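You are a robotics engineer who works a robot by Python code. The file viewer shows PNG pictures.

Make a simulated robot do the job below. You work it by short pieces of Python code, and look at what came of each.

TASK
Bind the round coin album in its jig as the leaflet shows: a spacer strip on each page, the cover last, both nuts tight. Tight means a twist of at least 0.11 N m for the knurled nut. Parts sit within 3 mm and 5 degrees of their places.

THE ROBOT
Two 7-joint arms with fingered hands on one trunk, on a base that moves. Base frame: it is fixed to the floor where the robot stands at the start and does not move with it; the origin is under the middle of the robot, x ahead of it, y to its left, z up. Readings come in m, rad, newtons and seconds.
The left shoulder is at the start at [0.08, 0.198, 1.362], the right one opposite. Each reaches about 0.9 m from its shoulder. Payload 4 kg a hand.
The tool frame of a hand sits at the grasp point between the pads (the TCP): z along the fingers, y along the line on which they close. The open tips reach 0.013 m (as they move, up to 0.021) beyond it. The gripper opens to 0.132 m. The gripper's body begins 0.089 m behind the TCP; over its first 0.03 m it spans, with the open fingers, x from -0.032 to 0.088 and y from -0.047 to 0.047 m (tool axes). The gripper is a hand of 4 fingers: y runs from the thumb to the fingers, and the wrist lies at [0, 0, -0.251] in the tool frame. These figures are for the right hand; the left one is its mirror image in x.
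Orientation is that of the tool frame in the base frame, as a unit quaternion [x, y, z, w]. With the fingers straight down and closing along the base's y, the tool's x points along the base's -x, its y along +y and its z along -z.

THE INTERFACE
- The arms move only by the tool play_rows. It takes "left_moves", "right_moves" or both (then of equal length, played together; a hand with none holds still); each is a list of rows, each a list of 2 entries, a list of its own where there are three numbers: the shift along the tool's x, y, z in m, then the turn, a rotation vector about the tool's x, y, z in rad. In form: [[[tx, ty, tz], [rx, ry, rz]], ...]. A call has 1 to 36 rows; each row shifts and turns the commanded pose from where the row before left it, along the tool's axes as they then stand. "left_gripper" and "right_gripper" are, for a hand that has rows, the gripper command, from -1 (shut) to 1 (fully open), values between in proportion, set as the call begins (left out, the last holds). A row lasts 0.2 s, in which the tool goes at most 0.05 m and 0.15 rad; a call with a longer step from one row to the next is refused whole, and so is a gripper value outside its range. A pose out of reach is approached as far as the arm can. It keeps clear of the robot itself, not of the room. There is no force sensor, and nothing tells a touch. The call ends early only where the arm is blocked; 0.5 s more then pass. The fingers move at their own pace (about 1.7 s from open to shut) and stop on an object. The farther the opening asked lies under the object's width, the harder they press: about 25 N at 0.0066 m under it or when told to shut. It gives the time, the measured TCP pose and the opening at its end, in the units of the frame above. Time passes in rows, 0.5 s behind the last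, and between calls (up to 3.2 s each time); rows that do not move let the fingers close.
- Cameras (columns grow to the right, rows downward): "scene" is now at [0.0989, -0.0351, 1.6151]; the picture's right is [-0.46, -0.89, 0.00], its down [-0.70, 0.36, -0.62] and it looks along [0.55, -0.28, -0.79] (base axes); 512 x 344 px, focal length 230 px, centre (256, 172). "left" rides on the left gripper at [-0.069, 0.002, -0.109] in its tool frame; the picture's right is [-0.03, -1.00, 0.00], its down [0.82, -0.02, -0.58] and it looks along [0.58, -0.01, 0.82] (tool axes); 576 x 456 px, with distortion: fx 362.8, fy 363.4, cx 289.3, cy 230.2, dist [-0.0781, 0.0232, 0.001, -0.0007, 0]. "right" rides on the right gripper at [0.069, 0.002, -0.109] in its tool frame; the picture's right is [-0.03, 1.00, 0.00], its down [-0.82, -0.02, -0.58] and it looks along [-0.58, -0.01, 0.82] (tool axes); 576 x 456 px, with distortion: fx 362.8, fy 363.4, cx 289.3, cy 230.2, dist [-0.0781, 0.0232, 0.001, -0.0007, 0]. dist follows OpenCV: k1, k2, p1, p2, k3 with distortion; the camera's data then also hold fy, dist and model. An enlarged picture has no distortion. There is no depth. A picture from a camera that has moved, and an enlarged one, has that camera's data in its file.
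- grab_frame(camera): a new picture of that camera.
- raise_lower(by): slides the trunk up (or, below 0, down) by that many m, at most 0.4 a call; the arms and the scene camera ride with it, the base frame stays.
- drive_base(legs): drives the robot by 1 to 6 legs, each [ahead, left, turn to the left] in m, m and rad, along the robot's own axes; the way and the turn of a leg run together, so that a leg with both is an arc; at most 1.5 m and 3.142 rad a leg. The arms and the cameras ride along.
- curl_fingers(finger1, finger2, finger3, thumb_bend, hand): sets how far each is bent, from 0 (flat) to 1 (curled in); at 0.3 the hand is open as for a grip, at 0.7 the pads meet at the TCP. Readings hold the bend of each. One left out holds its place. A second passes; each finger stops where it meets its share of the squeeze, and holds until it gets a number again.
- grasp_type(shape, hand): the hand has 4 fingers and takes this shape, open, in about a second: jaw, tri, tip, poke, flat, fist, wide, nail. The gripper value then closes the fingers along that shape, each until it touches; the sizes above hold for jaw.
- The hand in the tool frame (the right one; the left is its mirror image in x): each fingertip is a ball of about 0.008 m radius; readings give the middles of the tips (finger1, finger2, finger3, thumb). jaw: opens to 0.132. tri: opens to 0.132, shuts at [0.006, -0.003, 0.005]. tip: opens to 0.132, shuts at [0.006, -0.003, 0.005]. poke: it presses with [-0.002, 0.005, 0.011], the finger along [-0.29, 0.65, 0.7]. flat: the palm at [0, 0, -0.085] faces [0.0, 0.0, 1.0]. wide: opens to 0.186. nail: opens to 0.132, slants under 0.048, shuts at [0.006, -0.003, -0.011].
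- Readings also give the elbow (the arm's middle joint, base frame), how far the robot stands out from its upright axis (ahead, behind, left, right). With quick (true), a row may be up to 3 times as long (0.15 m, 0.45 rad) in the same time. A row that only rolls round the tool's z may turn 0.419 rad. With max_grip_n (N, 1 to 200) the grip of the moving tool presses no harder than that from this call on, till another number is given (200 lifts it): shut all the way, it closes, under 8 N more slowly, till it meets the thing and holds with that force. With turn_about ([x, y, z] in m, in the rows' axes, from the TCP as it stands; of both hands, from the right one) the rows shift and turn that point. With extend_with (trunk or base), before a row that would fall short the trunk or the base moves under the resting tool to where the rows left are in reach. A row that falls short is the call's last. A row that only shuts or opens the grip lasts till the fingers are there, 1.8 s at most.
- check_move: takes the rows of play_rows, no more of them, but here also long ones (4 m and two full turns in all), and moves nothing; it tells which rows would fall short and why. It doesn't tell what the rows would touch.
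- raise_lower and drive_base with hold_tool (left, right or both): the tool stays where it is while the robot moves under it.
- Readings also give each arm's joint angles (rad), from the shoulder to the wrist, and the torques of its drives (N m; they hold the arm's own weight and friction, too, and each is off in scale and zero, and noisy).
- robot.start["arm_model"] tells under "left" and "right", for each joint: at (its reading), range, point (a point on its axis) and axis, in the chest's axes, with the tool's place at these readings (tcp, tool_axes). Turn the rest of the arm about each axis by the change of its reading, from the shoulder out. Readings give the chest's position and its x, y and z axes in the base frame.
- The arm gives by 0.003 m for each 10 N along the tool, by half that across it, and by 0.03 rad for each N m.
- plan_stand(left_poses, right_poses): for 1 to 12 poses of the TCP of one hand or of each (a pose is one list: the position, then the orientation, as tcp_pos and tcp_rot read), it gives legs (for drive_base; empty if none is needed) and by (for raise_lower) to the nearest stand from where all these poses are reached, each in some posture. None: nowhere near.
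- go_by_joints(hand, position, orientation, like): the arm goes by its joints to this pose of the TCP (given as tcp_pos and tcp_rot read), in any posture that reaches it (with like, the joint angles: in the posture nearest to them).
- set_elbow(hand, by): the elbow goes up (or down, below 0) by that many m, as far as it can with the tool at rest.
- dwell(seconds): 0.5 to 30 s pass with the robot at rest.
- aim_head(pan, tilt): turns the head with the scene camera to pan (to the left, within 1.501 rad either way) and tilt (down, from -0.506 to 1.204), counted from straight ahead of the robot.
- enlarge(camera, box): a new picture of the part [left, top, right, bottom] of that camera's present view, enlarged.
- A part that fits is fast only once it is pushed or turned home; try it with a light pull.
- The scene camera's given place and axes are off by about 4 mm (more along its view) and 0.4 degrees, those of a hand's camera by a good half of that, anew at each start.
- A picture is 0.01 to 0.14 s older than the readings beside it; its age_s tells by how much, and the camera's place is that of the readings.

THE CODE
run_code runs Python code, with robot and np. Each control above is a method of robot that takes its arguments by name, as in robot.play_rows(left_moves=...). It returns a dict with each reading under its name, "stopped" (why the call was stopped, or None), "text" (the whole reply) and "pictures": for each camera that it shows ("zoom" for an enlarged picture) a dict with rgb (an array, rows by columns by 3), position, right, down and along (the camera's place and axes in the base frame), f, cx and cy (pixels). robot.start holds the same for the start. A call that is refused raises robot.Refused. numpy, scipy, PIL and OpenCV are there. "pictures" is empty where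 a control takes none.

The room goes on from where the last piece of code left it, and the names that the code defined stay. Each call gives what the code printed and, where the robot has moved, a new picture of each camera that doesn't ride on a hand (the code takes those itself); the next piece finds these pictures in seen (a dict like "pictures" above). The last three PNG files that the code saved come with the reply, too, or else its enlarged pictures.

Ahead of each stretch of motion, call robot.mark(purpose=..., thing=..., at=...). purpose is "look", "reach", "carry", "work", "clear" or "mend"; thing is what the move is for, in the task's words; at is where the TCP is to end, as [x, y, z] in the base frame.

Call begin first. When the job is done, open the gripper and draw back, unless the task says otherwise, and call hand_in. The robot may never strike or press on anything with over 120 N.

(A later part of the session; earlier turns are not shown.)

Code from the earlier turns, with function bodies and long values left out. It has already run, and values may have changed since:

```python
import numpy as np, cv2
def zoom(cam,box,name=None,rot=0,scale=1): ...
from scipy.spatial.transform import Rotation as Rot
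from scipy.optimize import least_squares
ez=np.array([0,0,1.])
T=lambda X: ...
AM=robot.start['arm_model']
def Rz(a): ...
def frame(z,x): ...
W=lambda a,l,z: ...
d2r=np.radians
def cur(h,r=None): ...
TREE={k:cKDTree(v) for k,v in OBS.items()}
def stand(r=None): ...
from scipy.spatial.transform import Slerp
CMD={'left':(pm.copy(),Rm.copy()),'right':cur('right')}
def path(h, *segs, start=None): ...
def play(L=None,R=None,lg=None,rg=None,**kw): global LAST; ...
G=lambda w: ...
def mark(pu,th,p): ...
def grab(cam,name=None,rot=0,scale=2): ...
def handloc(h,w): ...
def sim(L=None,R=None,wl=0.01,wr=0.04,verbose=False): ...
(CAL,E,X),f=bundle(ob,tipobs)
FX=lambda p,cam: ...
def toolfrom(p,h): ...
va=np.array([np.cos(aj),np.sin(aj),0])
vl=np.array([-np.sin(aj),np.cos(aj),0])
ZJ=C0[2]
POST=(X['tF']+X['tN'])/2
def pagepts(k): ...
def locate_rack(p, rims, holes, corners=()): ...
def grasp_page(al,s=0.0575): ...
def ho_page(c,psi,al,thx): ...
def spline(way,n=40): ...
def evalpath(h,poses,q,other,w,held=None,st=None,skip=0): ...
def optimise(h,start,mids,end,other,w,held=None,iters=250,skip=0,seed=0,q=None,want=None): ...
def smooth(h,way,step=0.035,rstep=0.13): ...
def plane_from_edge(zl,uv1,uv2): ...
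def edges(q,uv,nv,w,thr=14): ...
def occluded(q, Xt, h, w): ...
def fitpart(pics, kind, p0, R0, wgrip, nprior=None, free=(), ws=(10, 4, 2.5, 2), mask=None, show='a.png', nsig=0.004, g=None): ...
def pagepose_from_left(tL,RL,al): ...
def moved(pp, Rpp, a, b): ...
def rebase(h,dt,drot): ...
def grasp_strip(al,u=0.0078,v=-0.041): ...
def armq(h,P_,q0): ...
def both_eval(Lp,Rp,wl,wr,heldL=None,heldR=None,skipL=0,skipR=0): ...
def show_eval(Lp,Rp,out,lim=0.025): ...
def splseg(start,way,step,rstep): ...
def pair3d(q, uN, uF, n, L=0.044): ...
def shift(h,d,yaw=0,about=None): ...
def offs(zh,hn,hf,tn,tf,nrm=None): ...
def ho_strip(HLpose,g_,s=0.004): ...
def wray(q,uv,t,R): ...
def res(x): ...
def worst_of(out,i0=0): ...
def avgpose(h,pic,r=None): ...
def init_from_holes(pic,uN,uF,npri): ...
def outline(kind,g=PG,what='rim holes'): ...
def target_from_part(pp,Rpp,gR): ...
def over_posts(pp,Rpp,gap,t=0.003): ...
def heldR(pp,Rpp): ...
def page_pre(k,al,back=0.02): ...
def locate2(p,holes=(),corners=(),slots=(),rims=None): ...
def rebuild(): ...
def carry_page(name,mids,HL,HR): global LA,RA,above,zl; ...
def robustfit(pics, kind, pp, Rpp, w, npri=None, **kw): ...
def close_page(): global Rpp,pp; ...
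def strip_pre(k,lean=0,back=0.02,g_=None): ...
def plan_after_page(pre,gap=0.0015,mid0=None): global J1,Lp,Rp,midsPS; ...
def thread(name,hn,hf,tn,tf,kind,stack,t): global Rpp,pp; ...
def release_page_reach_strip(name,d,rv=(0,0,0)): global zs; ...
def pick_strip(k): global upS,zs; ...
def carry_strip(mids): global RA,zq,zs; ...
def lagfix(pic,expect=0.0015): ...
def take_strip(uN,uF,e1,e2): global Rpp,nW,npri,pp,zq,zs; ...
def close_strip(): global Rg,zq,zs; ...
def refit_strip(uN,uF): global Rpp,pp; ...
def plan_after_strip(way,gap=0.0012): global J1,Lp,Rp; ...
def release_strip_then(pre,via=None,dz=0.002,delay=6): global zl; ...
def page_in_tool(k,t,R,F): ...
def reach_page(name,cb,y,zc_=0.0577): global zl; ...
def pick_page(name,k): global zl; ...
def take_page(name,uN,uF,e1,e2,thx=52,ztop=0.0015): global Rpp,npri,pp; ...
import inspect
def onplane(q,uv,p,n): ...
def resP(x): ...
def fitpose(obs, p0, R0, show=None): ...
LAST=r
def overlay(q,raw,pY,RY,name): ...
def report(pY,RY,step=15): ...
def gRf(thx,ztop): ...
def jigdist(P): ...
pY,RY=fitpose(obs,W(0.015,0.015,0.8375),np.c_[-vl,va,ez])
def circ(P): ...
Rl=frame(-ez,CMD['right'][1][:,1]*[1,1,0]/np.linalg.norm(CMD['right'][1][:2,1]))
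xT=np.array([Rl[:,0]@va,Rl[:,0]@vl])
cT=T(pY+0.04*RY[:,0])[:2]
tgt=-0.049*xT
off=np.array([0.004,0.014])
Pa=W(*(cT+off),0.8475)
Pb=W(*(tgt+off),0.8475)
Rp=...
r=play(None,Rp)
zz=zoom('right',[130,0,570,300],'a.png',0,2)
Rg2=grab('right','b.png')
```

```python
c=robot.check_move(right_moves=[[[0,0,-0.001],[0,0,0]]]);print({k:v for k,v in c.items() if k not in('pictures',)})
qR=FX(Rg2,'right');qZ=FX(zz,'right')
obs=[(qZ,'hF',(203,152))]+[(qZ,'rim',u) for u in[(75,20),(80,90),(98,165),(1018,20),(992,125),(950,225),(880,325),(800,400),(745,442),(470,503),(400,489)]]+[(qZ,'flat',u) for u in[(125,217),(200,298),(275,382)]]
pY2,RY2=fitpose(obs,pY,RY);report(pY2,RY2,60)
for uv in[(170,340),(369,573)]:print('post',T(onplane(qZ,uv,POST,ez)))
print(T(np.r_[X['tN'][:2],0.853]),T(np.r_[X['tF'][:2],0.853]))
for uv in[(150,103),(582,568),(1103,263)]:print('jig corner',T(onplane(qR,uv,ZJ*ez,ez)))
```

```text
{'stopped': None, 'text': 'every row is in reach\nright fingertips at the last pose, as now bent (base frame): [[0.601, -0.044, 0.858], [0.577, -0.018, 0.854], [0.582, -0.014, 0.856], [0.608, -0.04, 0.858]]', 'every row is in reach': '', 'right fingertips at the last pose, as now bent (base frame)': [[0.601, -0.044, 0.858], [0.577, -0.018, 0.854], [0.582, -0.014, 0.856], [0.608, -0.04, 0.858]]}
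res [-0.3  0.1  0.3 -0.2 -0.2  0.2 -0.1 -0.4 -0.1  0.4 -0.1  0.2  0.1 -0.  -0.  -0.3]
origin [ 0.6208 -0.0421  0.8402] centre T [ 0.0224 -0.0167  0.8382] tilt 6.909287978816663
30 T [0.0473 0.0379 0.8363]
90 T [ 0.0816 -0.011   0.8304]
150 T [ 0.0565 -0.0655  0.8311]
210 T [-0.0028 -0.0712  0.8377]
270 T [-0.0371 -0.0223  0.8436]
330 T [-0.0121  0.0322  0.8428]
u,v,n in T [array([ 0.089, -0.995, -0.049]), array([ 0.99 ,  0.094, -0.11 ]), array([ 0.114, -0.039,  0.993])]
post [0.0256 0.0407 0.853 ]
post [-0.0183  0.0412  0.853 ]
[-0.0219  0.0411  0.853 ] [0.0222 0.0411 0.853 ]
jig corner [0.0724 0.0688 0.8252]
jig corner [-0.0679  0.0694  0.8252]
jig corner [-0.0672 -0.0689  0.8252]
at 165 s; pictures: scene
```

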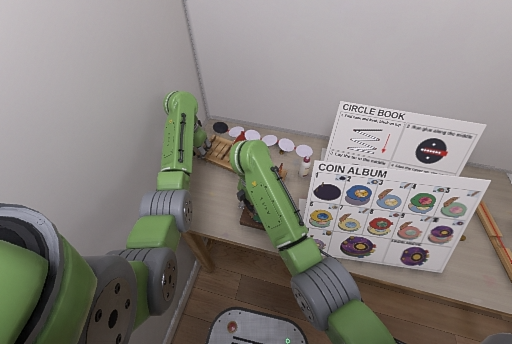

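```python
def sync(h):
    rs=np.random.RandomState(1);D=[]
    for i in range(16):
        t=np.r_[rs.uniform(-0.06,0.06,2),rs.uniform(-0.05,0.03)];rv=np.array([0,0,rs.uniform(-1.2,1.5)])
        c=robot.check_move(**{h+'_moves':[[t.tolist(),rv.tolist()]]})
        if not c['text'].startswith('every row'):continue
        D.append((t,rv,np.array(c[h+' fingertips at the last pose, as now bent (base frame)'])))
    p0,R0=CMD[h];F0=np.array(LAST[h+'_fingertips'])
    def res(x):
        p=p0+x[:3];R=R0@Rot.from_rotvec(x[3:6]).as_matrix();F=F0+x[6:].reshape(4,3)
        return np.concatenate([(p+R@t+F@(R@Rot.from_rotvec(rv).as_matrix()).T-Y).ravel()/0.0003 for t,rv,Y in D]+[(x[6:].reshape(4,3)/[0.002,0.004,0.0008]).ravel()])
    f=least_squares(res,np.zeros(18),x_scale=0.001);print(len(D),'rms',np.sqrt((f.fun**2).mean()),'d',np.round(f.x[:3]*1e3,1),np.round(np.degrees(f.x[3:6]),2))
    return p0+f.x[:3],R0@Rot.from_rotvec(f.x[3:6]).as_matrix()
cs=sync('right');print(cs)
CMD['right']=cs
def postclear(P_,w):
    L=handloc('right',w);Xw=P_[0]+L[:,:3]@P_[1].T;o=[]
    for k in('tN','tF'):
        d=np.hypot(np.linalg.norm(Xw[:,:2]-X[k][:2],axis=1),np.maximum(Xw[:,2]-0.853,0))-L[:,3]-0.0025;o.append(d.min())
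    return min(o)
xs=0.558*va+0.83*vl;Rl=frame(-ez,xs);print(Rl)
cT=np.array([0.021,-0.018]);tgt=-0.049*np.array([0.558,0.83]);off=np.array([0.004,0.013])
Pa=W(*(cT+off),0.8475);Pb=W(*(tgt+off),0.8475)
c0=CMD['right'];U=(c0[0]+0.016*ez,c0[1]);Aup=(Pa+0.020*ez,Rl)
Rp=path('right',([U],0.008,0.1))+splseg(U,[((U[0]+Aup[0])/2+0.008*ez,Slerp([0,1],Rot.from_matrix([U[1],Rl]))(0.5).as_matrix()),Aup],0.012,0.14)
print([round(postclear(P_,0.0)*1e3) for P_ in Rp]);sim(None,Rp,wr=0.0)
Rd=path(None,([(Pa,Rl)],0.006,0.1),([(Pb,Rl)],0.008,0.1),start=Aup);print([round(postclear(P_,0.0)*1e3) for P_ in Rd],T(Pa),T(Pb))
```

```text
16 rms 0.8861004581858773 d [ 4.7 -4.7 -2.9] [ 0.22 -0.79  0.13]
(array([ 0.5916, -0.029 ,  0.8601]), array([[ 0.5822, -0.8113,  0.0527],
       [-0.8105, -0.5843, -0.0407],
       [ 0.0638, -0.019 , -0.9978]]))
[[ 0.7977  0.603  -0.    ]
 [ 0.603  -0.7977 -0.    ]
 [ 0.      0.     -1.    ]]
[-1, 7, 8, 10, 13, 16, 19, 19, 19, 18, 18, 17, 17, 17]
clear {'Rleaf': (0.058, 13), 'Rtable': (0.054, 0), 'Rjig': (0.002, 0), 'Rcoin': (0.037, 13), 'Rcol': (0.049, 3)}
q {'left': array([ 0.253,  0.401,  0.562,  0.92 ,  0.691, -2.065, -1.391]), 'right': array([-0.5318,  0.0181,  1.2707,  0.5036,  2.3353,  2.2488, -2.7733])}
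14 rows; every row is in reach
[15, 12, 10, 9, 15, 21, 20, 21, 23, 27, 31] [ 0.025  -0.005   0.8475] [-0.0233 -0.0277  0.8475]
at 165 s; pictures: scene
```

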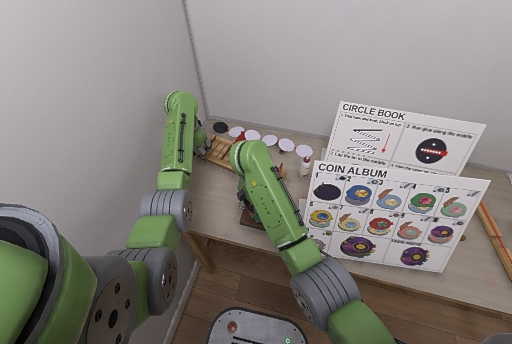

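```python
mark('mend','yellow page',Aup[0])
r=play(None,Rp);print(r['robot x, y, heading'],r['chest axes'],r['left_tcp_pos'])
Rg2=grab('right','a.png');z2=zoom('scene',[232,185,308,247],'b.png',0,2)
```

```text
right T [ 0.0251 -0.0053  0.8675] err mm [ 0.  -0.3  0. ] deg [ 0.04 -0.11  0.36] w 0.0001 q [-0.546, 0.024, 1.264, 0.511, 2.33, 2.255, -2.773]
t 168.5 chest [0.1329, 0.0165, 1.2664]
[0.1287, 0.0187, -0.285] [[0.9598, -0.2805, -0.0027], [0.2805, 0.9598, -0.001], [0.0029, 0.0002, 1.0]] [0.8418, 0.1663, 0.8565]
at 168 s; pictures: scene, a.png, b.png
```

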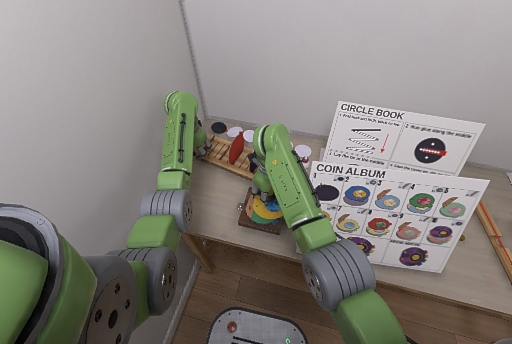

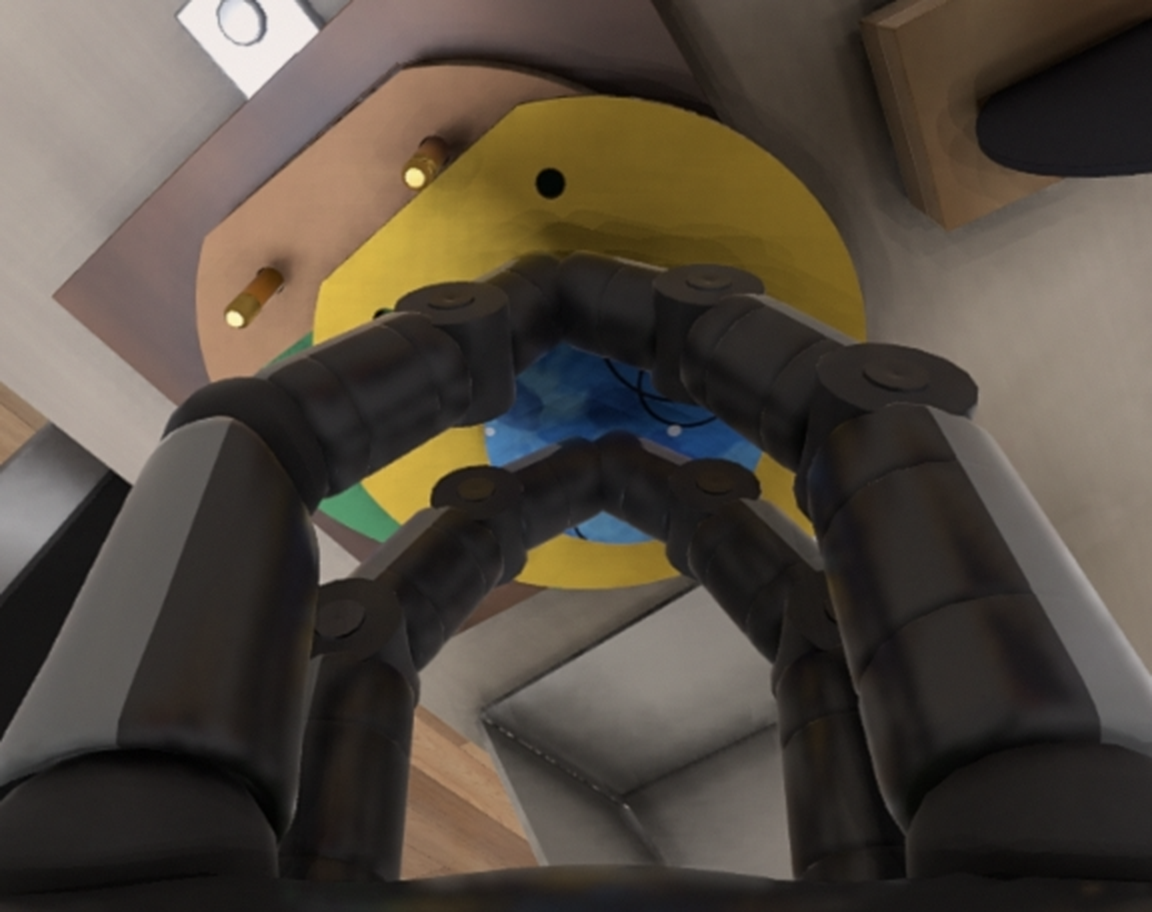

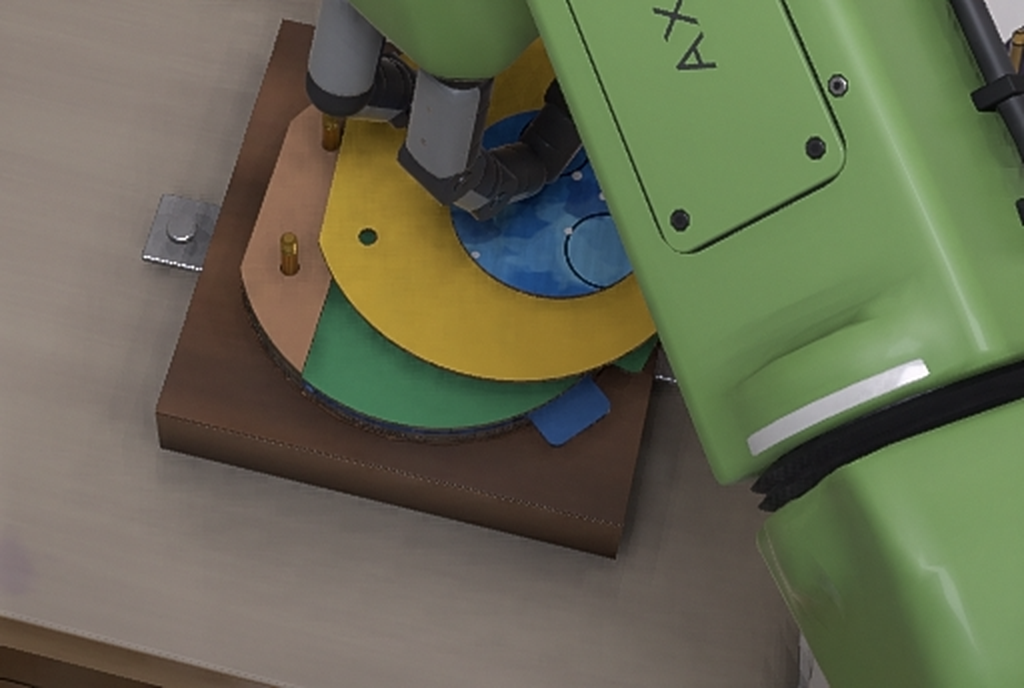

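```python
zS=FX(z2,'scene');qR=FX(Rg2,'right')
obs=[(qR,'hF',(550,183)),(zS,'hN',(368,237))]+[(zS,'rim',u) for u in[(328,268),(360,315),(420,358),(500,379),(580,372),(650,335)]]+[(zS,'flat',u) for u in[(323,225),(340,150)]]
obs+=[(qR,'rim',u) for u in[(560,98),(650,100),(740,135),(820,210),(858,285),(866,335),(316,320),(375,498),(530,584),(600,589),(670,578)]]+[(qR,'flat',u) for u in[(335,268),(495,125)]]
pY,RY=fitpose(obs,pY,RY);report(pY,RY,60)
for uv in[(235,318),(416,176)]:print('post',T(onplane(qR,uv,POST,ez)))
cT=T(pY+0.04*RY[:,0])[:2];Pa=W(*(cT+off),0.8485);Pb=W(*(tgt+off),0.8485)
Rd=path('right',([(Pa,Rl)],0.006,0.1))+[(Pa,Rl)]+path(None,([(Pb,Rl)],0.008,0.1),start=(Pa,Rl));print([round(postclear(P_,0.0)*1e3) for P_ in Rd],T(Pa),T(Pb));sim(None,Rd,wr=0.0)
```

```text
res [-0.2 -0.3  0.4 -0.1 -0.6 -0.5 -0.1  0.2 -0.2 -0.  -0.4 -0.6  0.3 -0.4 -0.4  0.  -0.2 -0.2  0.6 -0.4 -0.4  0.   0.4  0.9  0.4]
origin [ 0.6189 -0.0419  0.8365] centre T [ 0.0187 -0.0172  0.8376] tilt 2.4991936088611206
30 T [0.0464 0.036  0.8359]
90 T [ 0.0787 -0.0145  0.8384]
150 T [ 0.0511 -0.0678  0.8388]
210 T [-0.0088 -0.0705  0.8368]
270 T [-0.0411 -0.02    0.8344]
330 T [-0.0135  0.0333  0.8339]
u,v,n in T [array([ 0.045, -0.999,  0.028]), array([0.998, 0.046, 0.033]), array([-0.034,  0.027,  0.999])]
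post [-0.0201  0.0408  0.853 ]
post [0.0243 0.04   0.853 ]
[15, 12, 11, 9, 9, 15, 20, 20, 21, 23, 27, 31] [ 0.0227 -0.0042  0.8485] [-0.0233 -0.0277  0.8485]
clear {'Rleaf': (0.043, 11), 'Rtable': (0.036, 3), 'Rjig': (0.01, 3), 'Rcoin': (0.032, 3), 'Rcol': (0.045, 8)}
q {'left': array([ 0.253,  0.407,  0.557,  0.916,  0.688, -2.061, -1.393]), 'right': array([-0.5675, -0.2745,  1.4001,  0.6752,  2.3254,  2.2634, -2.7523])}
12 rows; every row is in reach
at 168 s; pictures: scene
```

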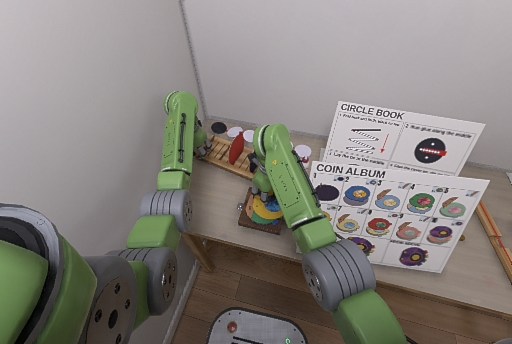

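```python
for uv in[(483,715),(580,657),(695,587)]:print('leaflet base',T(onplane(qR,uv,0.8*ez,ez)))
LP=np.array([T(p) for p in TREE['leaf'].data]);m=(LP[:,2]<0.9);print(LP[m][:,1].max(),LP[m][LP[m][:,1]>-0.135][:,[0,2]].min(0),LP[m][LP[m][:,1]>-0.135][:,[0,2]].max(0))
```

```text
leaflet base [-0.1107 -0.1326  0.8   ]
leaflet base [-0.0586 -0.1259  0.8   ]
leaflet base [-0.0059 -0.1189  0.8   ]
-0.12186580484836189 [-0.1112  0.8   ] [-0.0526  0.8982]
at 168 s; pictures: none, as the robot has not moved
```

```python
mark('mend','yellow page',Pb)
r=play(None,Rd);print(r['right_fingertips'])
Rg2=grab('right','a.png');z2=zoom('scene',[232,190,308,252],'b.png',0,2)
```

```text
right T [-0.0216 -0.0285  0.8524] err mm [ 1.4 -1.4  3.9] deg [ 0.07 -0.22 -0.  ] w 0.0001 q [-0.562, -0.264, 1.4, 0.675, 2.323, 2.269, -2.759]
t 171.3 chest [0.1309, 0.0155, 1.2661]
[[0.0177, 0.0007, 0.0028], [-0.0169, 0.0031, 0.0047], [-0.0179, -0.005, 0.0049], [0.0181, -0.007, 0.0044]]
at 172 s; pictures: scene, a.png, b.png
```

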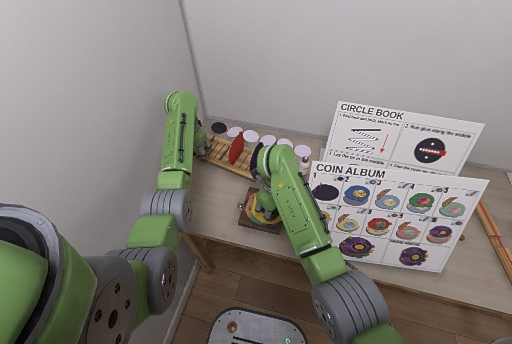

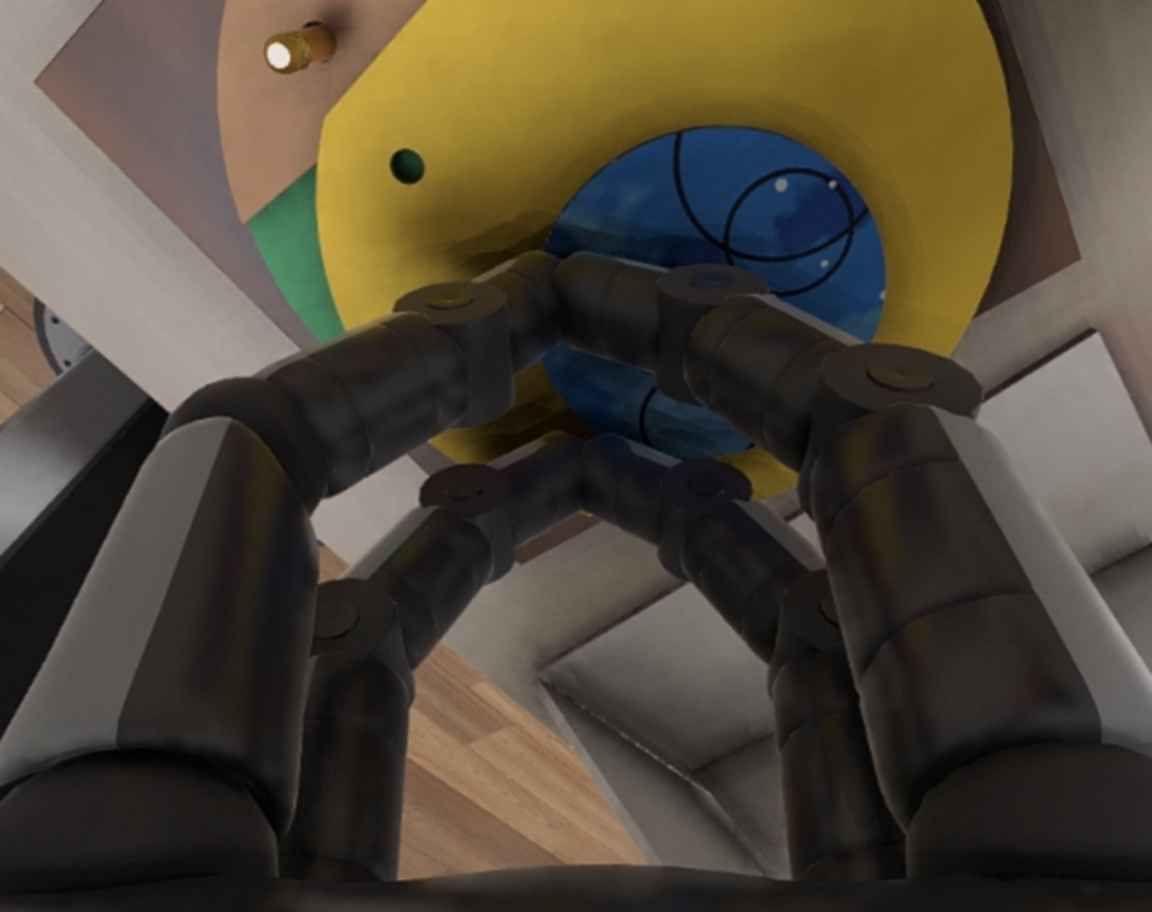

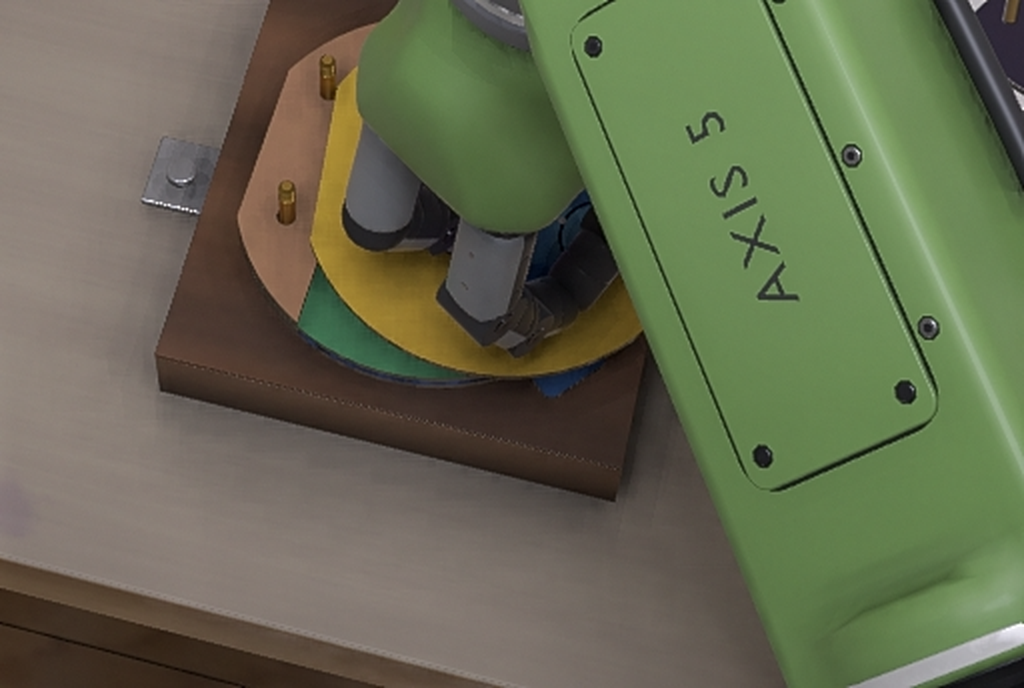

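```python
zS=FX(z2,'scene');qR=FX(Rg2,'right')
obs=[(qR,'hN',(407,166))]+[(zS,'rim',u) for u in[(320,265),(360,322),(420,362),(500,377),(580,366),(638,335),(348,75)]]+[(zS,'flat',u) for u in[(313,220),(333,110)]]
obs+=[(qR,'rim',u) for u in[(980,10),(1005,90),(1012,180),(995,275),(955,352),(318,170),(322,250),(343,325),(432,443),(585,515)]]+[(qR,'flat',u) for u in[(335,105),(420,12)]]
pY,RY=fitpose(obs,pY-0.02*va,RY);report(pY,RY,60)
pt,Rt=cur('right')
for f in LAST['right_fingertips']:print('tip in page frame',np.round(RY.T@(pt+Rt@np.array(f)-pY),4))
```

```text
res [ 0.  -0.   0.4 -0.2 -0.5  0.4  0.1 -0.1  0.1 -0.1 -0.1 -0.3  0.2  0.1 -0.3  0.2  0.1  0.  -0.2  0.   0.  -0.1  0.1]
origin [ 0.6009 -0.0363  0.8365] centre T [ 0.0017 -0.0177  0.8368] tilt 2.0295763986243456
30 T [0.0269 0.0368 0.8362]
90 T [ 0.0615 -0.0122  0.8376]
150 T [ 0.0364 -0.0667  0.8369]
210 T [-0.0233 -0.0722  0.8348]
270 T [-0.0579 -0.0232  0.8334]
330 T [-0.0328  0.0313  0.8342]
u,v,n in T [array([ 0.091, -0.996,  0.006]), array([0.995, 0.092, 0.035]), array([-0.035,  0.003,  0.999])]
tip in page frame [ 0.0355 -0.012   0.0134]
tip in page frame [ 0.0638 -0.0321  0.0119]
tip in page frame [ 0.0595 -0.039   0.0119]
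tip in page frame [ 0.0303 -0.0178  0.012 ]
at 172 s; pictures: none, as the robot has not moved
```

```python
cT=T(pY+0.04*RY[:,0])[:2];off=np.array([0.003,0.012]);Ra_=Rz(d2r(3))@Rl
Pa=W(*(cT+off),0.845);Pb=W(*(tgt+off-[0.001,0.001]),0.845);c0=CMD['right']
Rd=splseg(c0,[(c0[0]*0.8+Pa*0.2+0.007*ez,Rl),(Pa+0.011*ez+(c0[0]-Pa)*[0.15,0.15,0],Ra_),(Pa+0.004*ez,Ra_)],0.011,0.1)+[(Pa,Ra_)]*2+path(None,([(Pb,Rl)],0.007,0.1),start=(Pa,Ra_))
pc=[round(postclear(P_,0.0)*1e3) for P_ in Rd];print(pc,[np.round(T(P_[0]),3) for P_ in Rd]);sim(None,Rd,wr=0.0)
assert min(pc)>6
mark('mend','yellow page',Pb)
r=play(None,Rd);print(r['right_fingertips'])
Rg2=grab('right','a.png');z2=zoom('scene',[232,190,308,252],'b.png',0,2)
```

```text
[27, 23, 18, 14, 12, 12, 13, 16, 19, 24, 28, 33] [array([-0.017, -0.023,  0.855]), array([-0.009, -0.016,  0.859]), array([-0.001, -0.01 ,  0.857]), array([ 0.005, -0.006,  0.849]), array([ 0.005, -0.006,  0.845]), array([ 0.005, -0.006,  0.845]), array([-0.   , -0.01 ,  0.845]), array([-0.005, -0.014,  0.845]), array([-0.01 , -0.018,  0.845]), array([-0.015, -0.022,  0.845]), array([-0.02 , -0.026,  0.845]), array([-0.025, -0.03 ,  0.845])]
clear {'Rleaf': (0.041, 11), 'Rtable': (0.032, 4), 'Rjig': (0.007, 4), 'Rcoin': (0.048, 4), 'Rcol': (0.045, 0)}
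q {'left': array([ 0.251,  0.41 ,  0.555,  0.913,  0.688, -2.058, -1.393]), 'right': array([-0.5674, -0.2762,  1.3899,  0.6827,  2.3301,  2.2561, -2.7477])}
12 rows; every row is in reach
right T [-0.0221 -0.0265  0.8528] err mm [4.  1.9 7.8] deg [-0.07 -0.51  0.22] w 0.0001 q [-0.565, -0.274, 1.405, 0.684, 2.32, 2.267, -2.763]
t 175.1 chest [0.1323, 0.0171, 1.2673]
[[0.0186, -0.0006, 0.0037], [-0.0177, 0.0041, 0.0041], [-0.0177, -0.0032, 0.0034], [0.0191, -0.0068, 0.0055]]
at 175 s; pictures: scene, a.png, b.png
```

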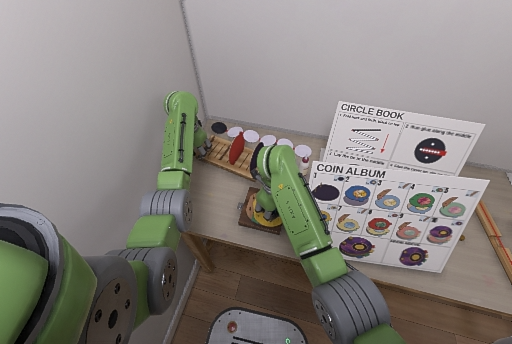

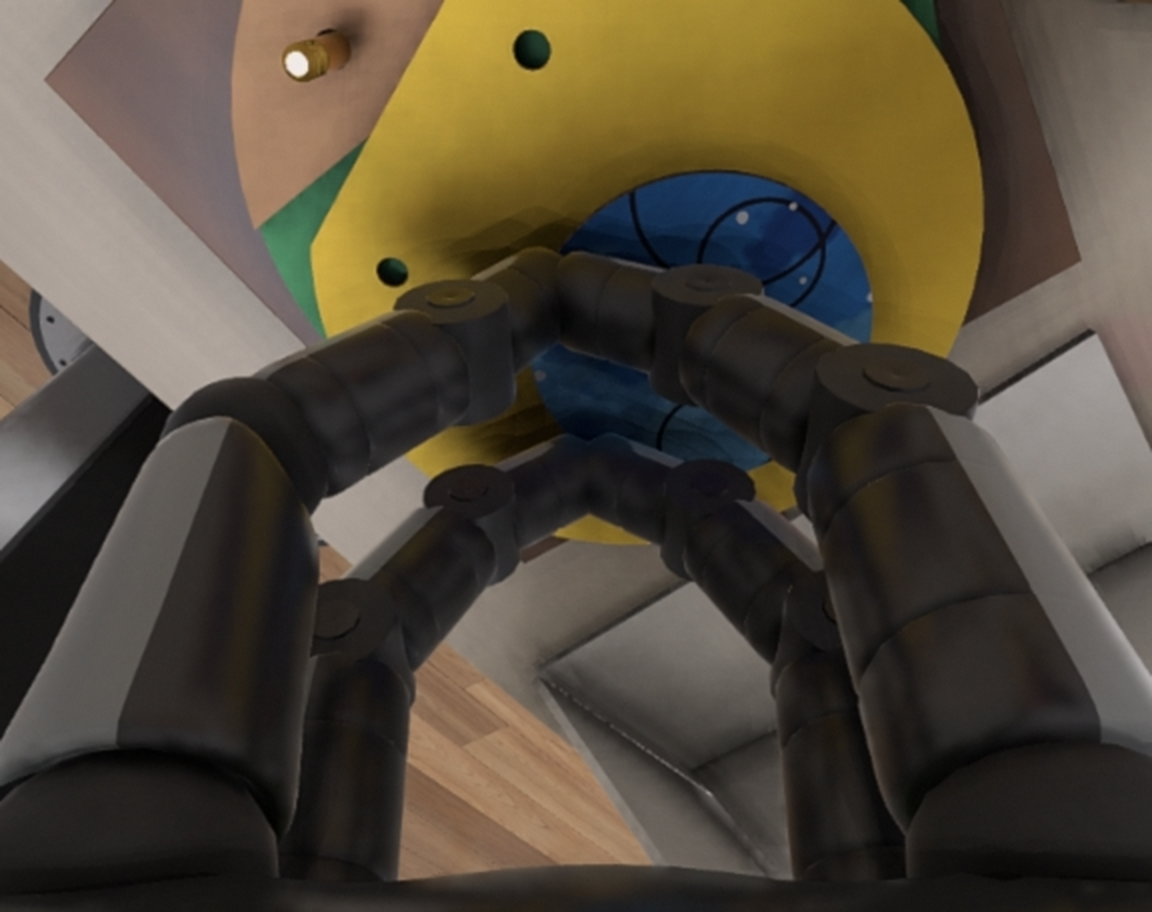

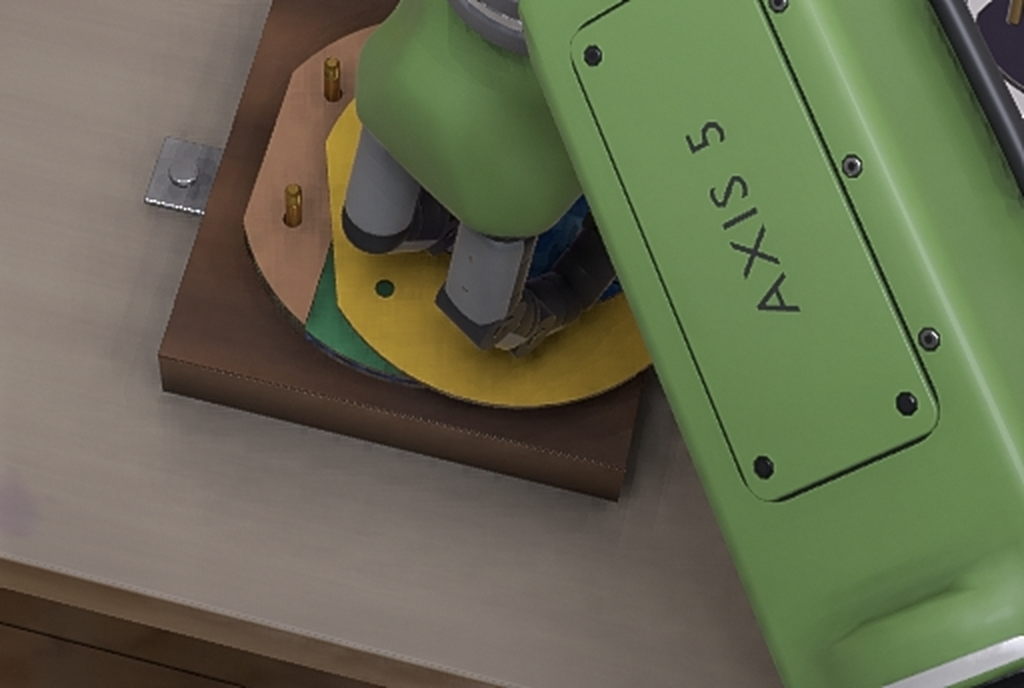

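```python
zS=FX(z2,'scene');qR=FX(Rg2,'right')
obs=[(qR,'hN',(392,271)),(qR,'hF',(532,50)),(zS,'hN',(385,289))]+[(zS,'rim',u) for u in[(348,322),(400,370),(460,399),(530,407),(600,393),(650,363),(345,110)]]+[(zS,'flat',u) for u in[(327,160),(336,290)]]
obs+=[(qR,'rim',u) for u in[(908,8),(950,70),(978,150),(982,240),(955,350),(314,280),(326,335),(415,468),(560,538),(630,544)]]+[(qR,'flat',u) for u in[(320,232),(438,8)]]
pY,RY=fitpose(obs,pY-0.01*va,Rz(0.2)@RY);report(pY,RY,30)
pt,Rt=cur('right')
for f in LAST['right_fingertips']:print('tip in page frame',np.round(RY.T@(pt+Rt@np.array(f)-pY),4))
print('post',T(onplane(qR,(296,63),POST,ez)))
```

```text
res [-0.5 -0.5 -0.5 -0.4  0.5  0.4 -0.4 -0.1 -0.3 -0.  -0.   0.4 -0.6 -0.6 -0.7 -0.2  0.   0.2  0.4 -0.3  0.4  0.  -0.5 -0.1  0.4  1.1  0.3]
origin [ 0.5829 -0.0372  0.8381] centre T [-0.0061 -0.0225  0.8385] tilt 3.1376065819014936
30 T [0.0061 0.0362 0.8383]
60 T [0.0338 0.0223 0.8397]
90 T [ 0.0509 -0.0037  0.8404]
120 T [ 0.0527 -0.0347  0.8403]
150 T [ 0.0387 -0.0624  0.8393]
180 T [ 0.0128 -0.0795  0.8378]
210 T [-0.0181 -0.0813  0.8361]
240 T [-0.0458 -0.0673  0.8347]
270 T [-0.0629 -0.0414  0.834 ]
300 T [-0.0647 -0.0104  0.8341]
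330 T [-0.0508  0.0174  0.8351]
u,v,n in T [array([ 0.314, -0.949,  0.01 ]), array([0.948, 0.314, 0.054]), array([-0.054, -0.008,  0.999])]
tip in page frame [ 0.0269 -0.0016  0.011 ]
tip in page frame [ 0.053  -0.0273  0.0115]
tip in page frame [ 0.0472 -0.0318  0.0125]
tip in page frame [ 0.0217 -0.0051  0.0094]
post [-0.0233  0.0398  0.853 ]
at 175 s; pictures: none, as the robot has not moved
```

```python
cT=T(pY+0.04*RY[:,0])[:2]
def levelR(yaw): return Rz(d2r(yaw))@Rl
def tipsT(P_,w): return [np.round(T(P_[0]+P_[1]@[x,s*(w/2+0.008),0.005]),4) for x,s in((0.018,1),(-0.018,1),(-0.018,-1),(0.018,-1))]
c0=CMD['right']
for yaw in(9,11,13):
    A=(W(*cT,0.862),levelR(yaw));Bc=(W(*cT,0.8375),levelR(yaw))
    Rp=path('right',([(c0[0]+0.014*ez,c0[1])],0.008,0.1),([A],0.004,0.05));Rq=path(None,([Bc],0.006,0.1),start=A)
    print(yaw,len(Rp),min(postclear(P_,w) for P_ in Rp for w in(0,0.04,0.08,0.128)),min(postclear(P_,0.128) for P_ in Rq));sim(None,Rp+Rq,wr=0.128)
    for t in tipsT(Bc,0.128):
        u=RY.T@(W(*t)-pY);print('   ',t,'r',round(np.hypot(*t[:2]),4),'polar',round(np.degrees(np.arctan2(u[1],0.04-u[0]))%360),'rp',round(np.hypot(u[1],0.04-u[0]),4))
print(AM['right']['range'])
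```

```text
9 8 0.023459648836749922 0.0307579754297703
clear {'Rleaf': (0.041, 0), 'Rtable': (0.025, 12), 'Rjig': (0.0, 12), 'Rcoin': (0.028, 7), 'Rcol': (0.045, 0)}
q {'left': array([ 0.251,  0.41 ,  0.555,  0.913,  0.688, -2.058, -1.393]), 'right': array([-0.553 , -0.1801,  1.3284,  0.6124,  2.3673,  2.1972, -2.882 ])}
13 rows; every row is in reach
    [ 0.0668 -0.0365  0.8325] r 0.0761 polar 119 rp 0.0738
    [ 0.0516 -0.0692  0.8325] r 0.0863 polar 148 rp 0.0739
    [-0.079  -0.0085  0.8325] r 0.0795 polar 299 rp 0.0745
    [-0.0638  0.0241  0.8325] r 0.0682 polar 327 rp 0.0744
11 8 0.02522142097963403 0.032912970613070844
clear {'Rleaf': (0.041, 0), 'Rtable': (0.025, 12), 'Rjig': (0.0, 12), 'Rcoin': (0.027, 7), 'Rcol': (0.045, 0)}
q {'left': array([ 0.251,  0.41 ,  0.555,  0.913,  0.688, -2.058, -1.393]), 'right': array([-0.553 , -0.1812,  1.3333,  0.6064,  2.3695,  2.1936, -2.9148])}
13 rows; every row is in reach
    [ 0.0673 -0.034   0.8325] r 0.0754 polar 117 rp 0.0739
    [ 0.0532 -0.0671  0.8325] r 0.0856 polar 145 rp 0.0739
    [-0.0794 -0.0111  0.8325] r 0.0802 polar 297 rp 0.0744
    [-0.0654  0.0221  0.8325] r 0.069 polar 325 rp 0.0744
13 8 0.02663693748814478 0.03506016068165378
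clear {'Rleaf': (0.04, 7), 'Rtable': (0.025, 12), 'Rjig': (-0.0, 12), 'Rcoin': (0.026, 7), 'Rcol': (0.045, 0)}
q {'left': array([ 0.251,  0.41 ,  0.555,  0.913,  0.688, -2.058, -1.393]), 'right': array([-0.553 , -0.1822,  1.3381,  0.6004,  2.3716,  2.1901, -2.9475])}
13 rows; every row is in reach
    [ 0.0676 -0.0314  0.8325] r 0.0745 polar 115 rp 0.0738
    [ 0.0548 -0.065   0.8325] r 0.085 polar 143 rp 0.0739
    [-0.0798 -0.0136  0.8325] r 0.081 polar 295 rp 0.0745
    [-0.0669  0.02    0.8325] r 0.0698 polar 323 rp 0.0744
[[-1.8675, 1.8675], [-1.15192, 2.16421], [-0.45379, 1.65806], [0.03491, 2.56563], [-2.86234, 2.86234], [-2.86234, 2.86234], [-3.00197, 3.00197]]
at 175 s; pictures: scene
```

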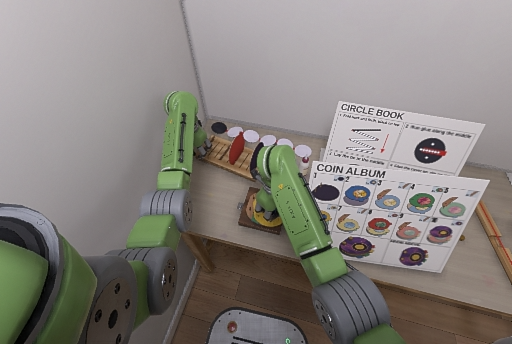

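```python
A=(W(*cT,0.862),levelR(12.5))
Ra1=path('right',([(c0[0]+0.014*ez,c0[1])],0.008,0.1));Ra2=path(None,([A],0.004,0.05),start=Ra1[-1])
mark('mend','yellow page',A[0])
r=play(None,Ra1);r=play(None,Ra2+[A],rg=G(0.128))
Rg=grab('right');pa,Ra=avgpose('right',Rg)
pp=Ra.T@(pY-pa);Rpp=Ra.T@RY
pp,Rpp,g=robustfit([Rg],'page',pp,Rpp,0.128,None);print('centre',pp+0.04*Rpp[:,0],'n',Rpp[:,2],'prior',Ra.T@(pY+0.04*RY[:,0]-pa),Ra.T@RY[:,2])
pY,RY=pa+Ra@pp,Ra@Rpp;report(pY,RY,30)
z2=zoom('scene',[232,190,308,252],'a.png',0,2)
```

```text
right T [-0.0261 -0.0299  0.8602] err mm [-0.8  0.   1.2] deg [ 0.04 -0.11  0.11] w 0.0001 q [-0.567, -0.29, 1.436, 0.679, 2.299, 2.3, -2.782]
t 176.0 chest [0.1318, 0.0175, 1.2661]
right T [-0.0064 -0.0221  0.8612] err mm [-0.2  0.6 -0.8] deg [-0.04  0.36  0.11] w 0.1289 q [-0.553, -0.18, 1.41, 0.574, 2.32, 2.272, -2.991]
t 177.6 chest [0.1333, 0.0162, 1.2669]
fit n [149] med res 0.4 inliers 0.85 {}
centre [0.0005 0.0028 0.0241] n [-0.0057 -0.0038 -1.    ] prior [-0.0005  0.0004  0.0234] [-0.0313 -0.0513 -0.9982]
origin [ 0.5858 -0.0379  0.8378] centre T [-0.0035 -0.0224  0.8377] tilt 0.0814727769488817
30 T [0.0094 0.0362 0.8366]
60 T [0.037  0.0218 0.8366]
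90 T [ 0.0537 -0.0043  0.8366]
120 T [ 0.0551 -0.0354  0.8365]
150 T [ 0.0407 -0.0629  0.8365]
180 T [ 0.0146 -0.0796  0.8364]
210 T [-0.0165 -0.081   0.8364]
240 T [-0.044  -0.0667  0.8364]
270 T [-0.0607 -0.0405  0.8364]
300 T [-0.0621 -0.0095  0.8365]
330 T [-0.0478  0.0181  0.8365]
u,v,n in T [array([ 0.302, -0.953, -0.001]), array([0.953, 0.302, 0.001]), array([-0.001, -0.001,  1.   ])]
at 178 s; pictures: scene, b.png, a.png
```

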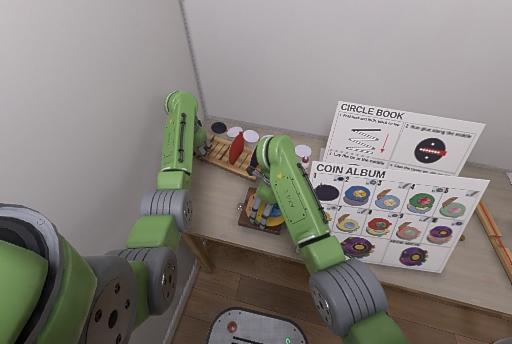

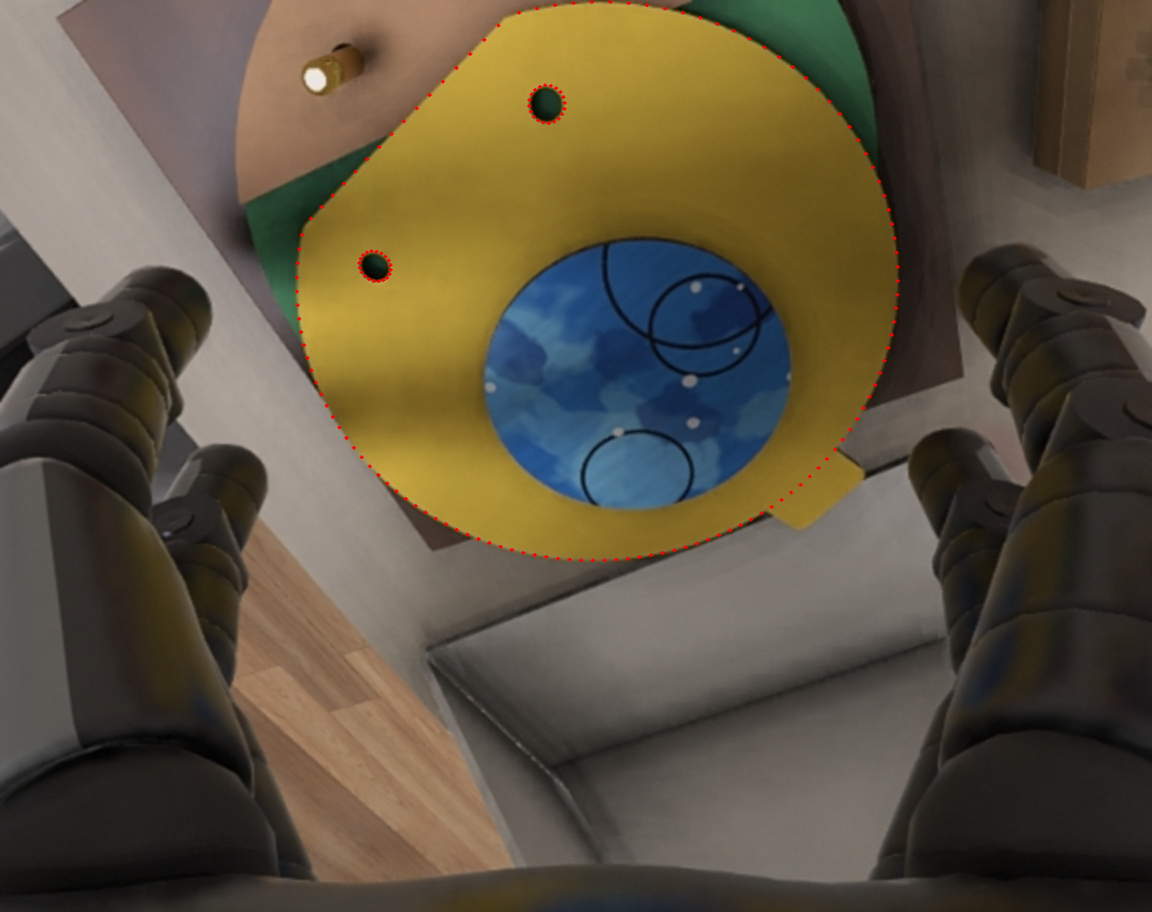

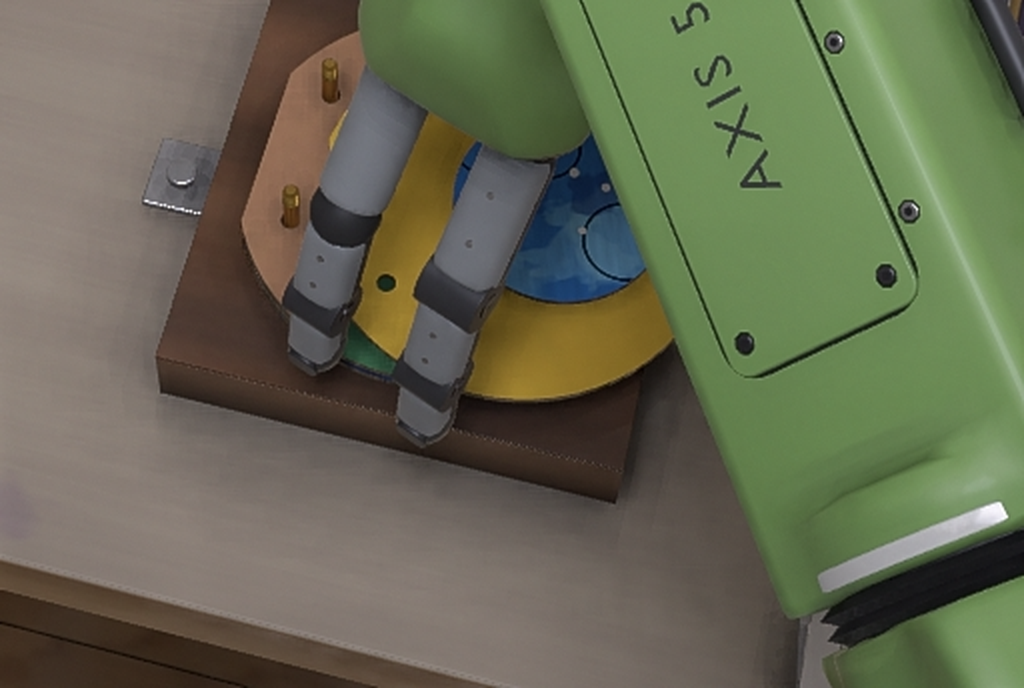

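```python
s0=CMD['right'];cW=pY+0.04*RY[:,0];Rc=levelR(12)
Bc=(np.r_[(cW-0.0015*Rc[:,1])[:2],0.8365],Rc);print(tipsT(Bc,0.128),[round(np.hypot(*t[:2]),4) for t in tipsT(Bc,0.128)])
mark('mend','yellow page',Bc[0])
r=play(None,path('right',([(Bc[0]+0.008*ez,Rc)],0.009,0.1),([Bc],0.004,0.1)))
Rg=grab('right');pa,Ra=avgpose('right',Rg)
pp=Ra.T@(pY-pa);Rpp=Ra.T@RY
pp,Rpp,g=robustfit([Rg],'page',pp,Rpp,0.128,Ra.T@ez,nsig=0.01);print('centre',pp+0.04*Rpp[:,0],'n',Rpp[:,2],r['right_fingertips'])
```

```text
[array([ 0.0686, -0.032 ,  0.8315]), array([ 0.0552, -0.0654,  0.8315]), array([-0.0784, -0.0117,  0.8315]), array([-0.065 ,  0.0217,  0.8315])] [np.float64(0.0757), np.float64(0.0856), np.float64(0.0793), np.float64(0.0685)]
right T [-0.0046 -0.0227  0.8387] err mm [-0.  -0.9  2.2] deg [-0.1   0.21  0.09] w 0.129 q [-0.553, -0.168, 1.333, 0.595, 2.363, 2.199, -2.936]
t 178.8 chest [0.1327, 0.0156, 1.2668]
fit n [156] med res 0.47 inliers 0.86 {}
centre [-0.001   0.0016  0.    ] n [-0.0096 -0.0015 -1.    ] [[0.018, 0.0718, 0.005], [-0.0178, 0.0728, 0.0054], [-0.0175, -0.0726, 0.0051], [0.0176, -0.0733, 0.0047]]
at 179 s; pictures: scene, b.png
```

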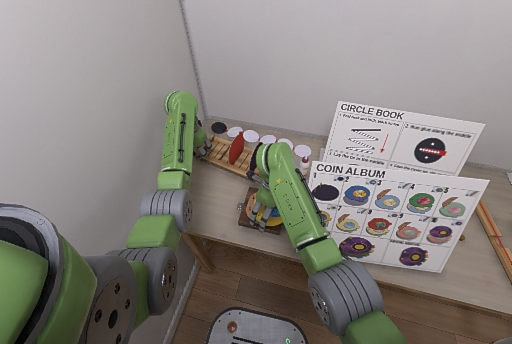

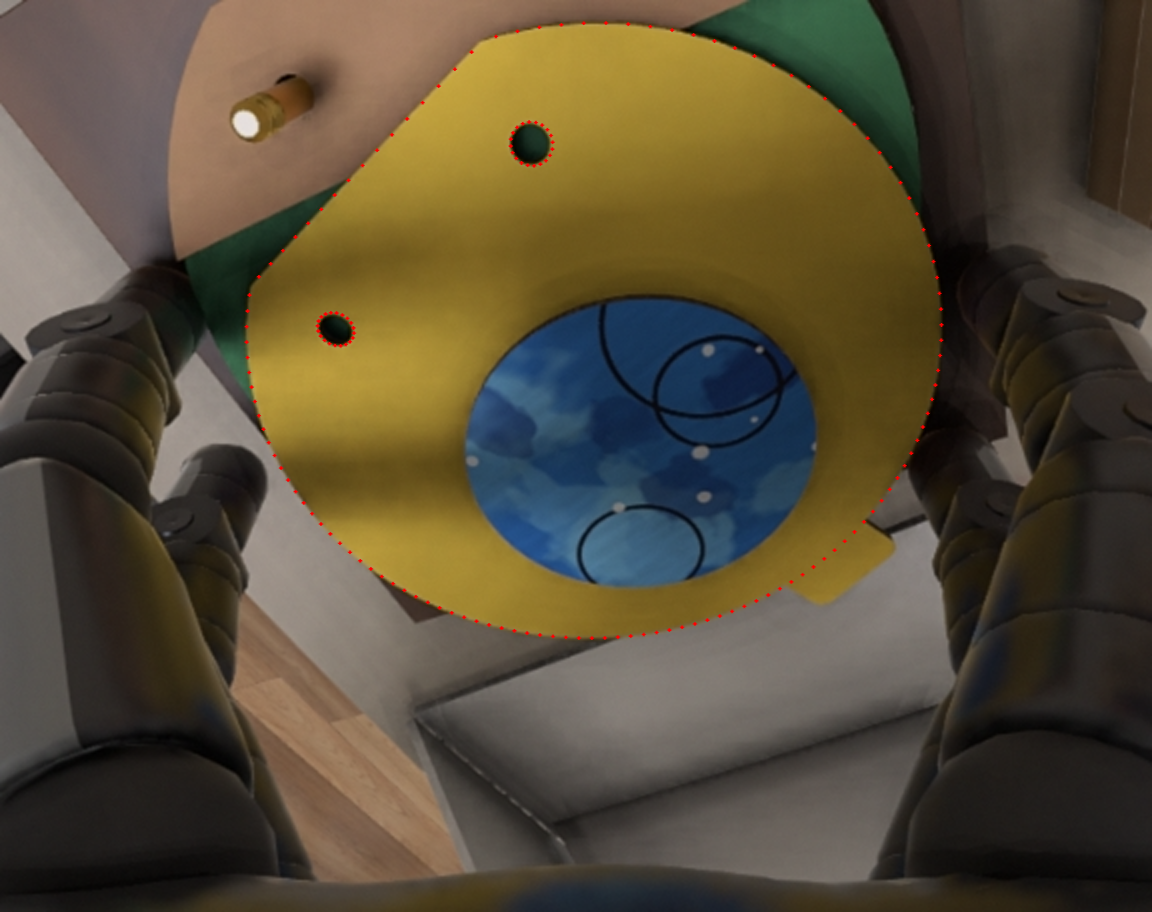

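```python
c0=CMD['right'];E=(W(-0.021,-0.048,0.8368),levelR(10));print([round(np.hypot(*t[:2]),4) for t in tipsT(E,0.107)])
Rp=[c0,c0]+path('right',([E],0.006,0.1));sim(None,Rp,wr=0.11)
mark('mend','yellow page',E[0])
r=play(None,Rp,rg=-1,max_grip_n=8);print(r['right_fingertips'])
Rg=grab('right')
pp,Rpp,g=robustfit([Rg],'page',pp,Rpp,r['right_grip_width'],None);print(pp,'centre',pp+0.04*Rpp[:,0],'n',Rpp[:,2])
z2=zoom('scene',[232,190,308,252],'a.png',0,2)
```

```text
[np.float64(0.0707), np.float64(0.0937), np.float64(0.0933), np.float64(0.0702)]
clear {'Rleaf': (0.019, 7), 'Rtable': (0.024, 0), 'Rjig': (-0.002, 0), 'Rcoin': (0.033, 0), 'Rcol': (0.044, 2)}
q {'left': array([ 0.253,  0.408,  0.557,  0.915,  0.688, -2.059, -1.393]), 'right': array([-0.5266, -0.3265,  1.4159,  0.6828,  2.3556,  2.2159, -2.9376])}
8 rows; every row is in reach
right T [-0.0192 -0.0486  0.8386] err mm [ 1.5 -1.1  1.8] deg [-0.33 -0.39  0.2 ] w 0.1025 q [-0.525, -0.323, 1.421, 0.682, 2.346, 2.218, -2.946]
t 180.9 chest [0.133, 0.0156, 1.2667]
[[0.0174, 0.0558, 0.0047], [-0.0183, 0.0531, 0.0073], [-0.0174, -0.0585, 0.006], [0.0192, -0.065, 0.0064]]
fit n [13] med res 0.43 inliers 0.92 {}
[ 0.0351 -0.0118 -0.0135] centre [-0.0017  0.0031 -0.009 ] n [-0.1288 -0.0156 -0.9915]
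at 181 s; pictures: scene, b.png, a.png
```

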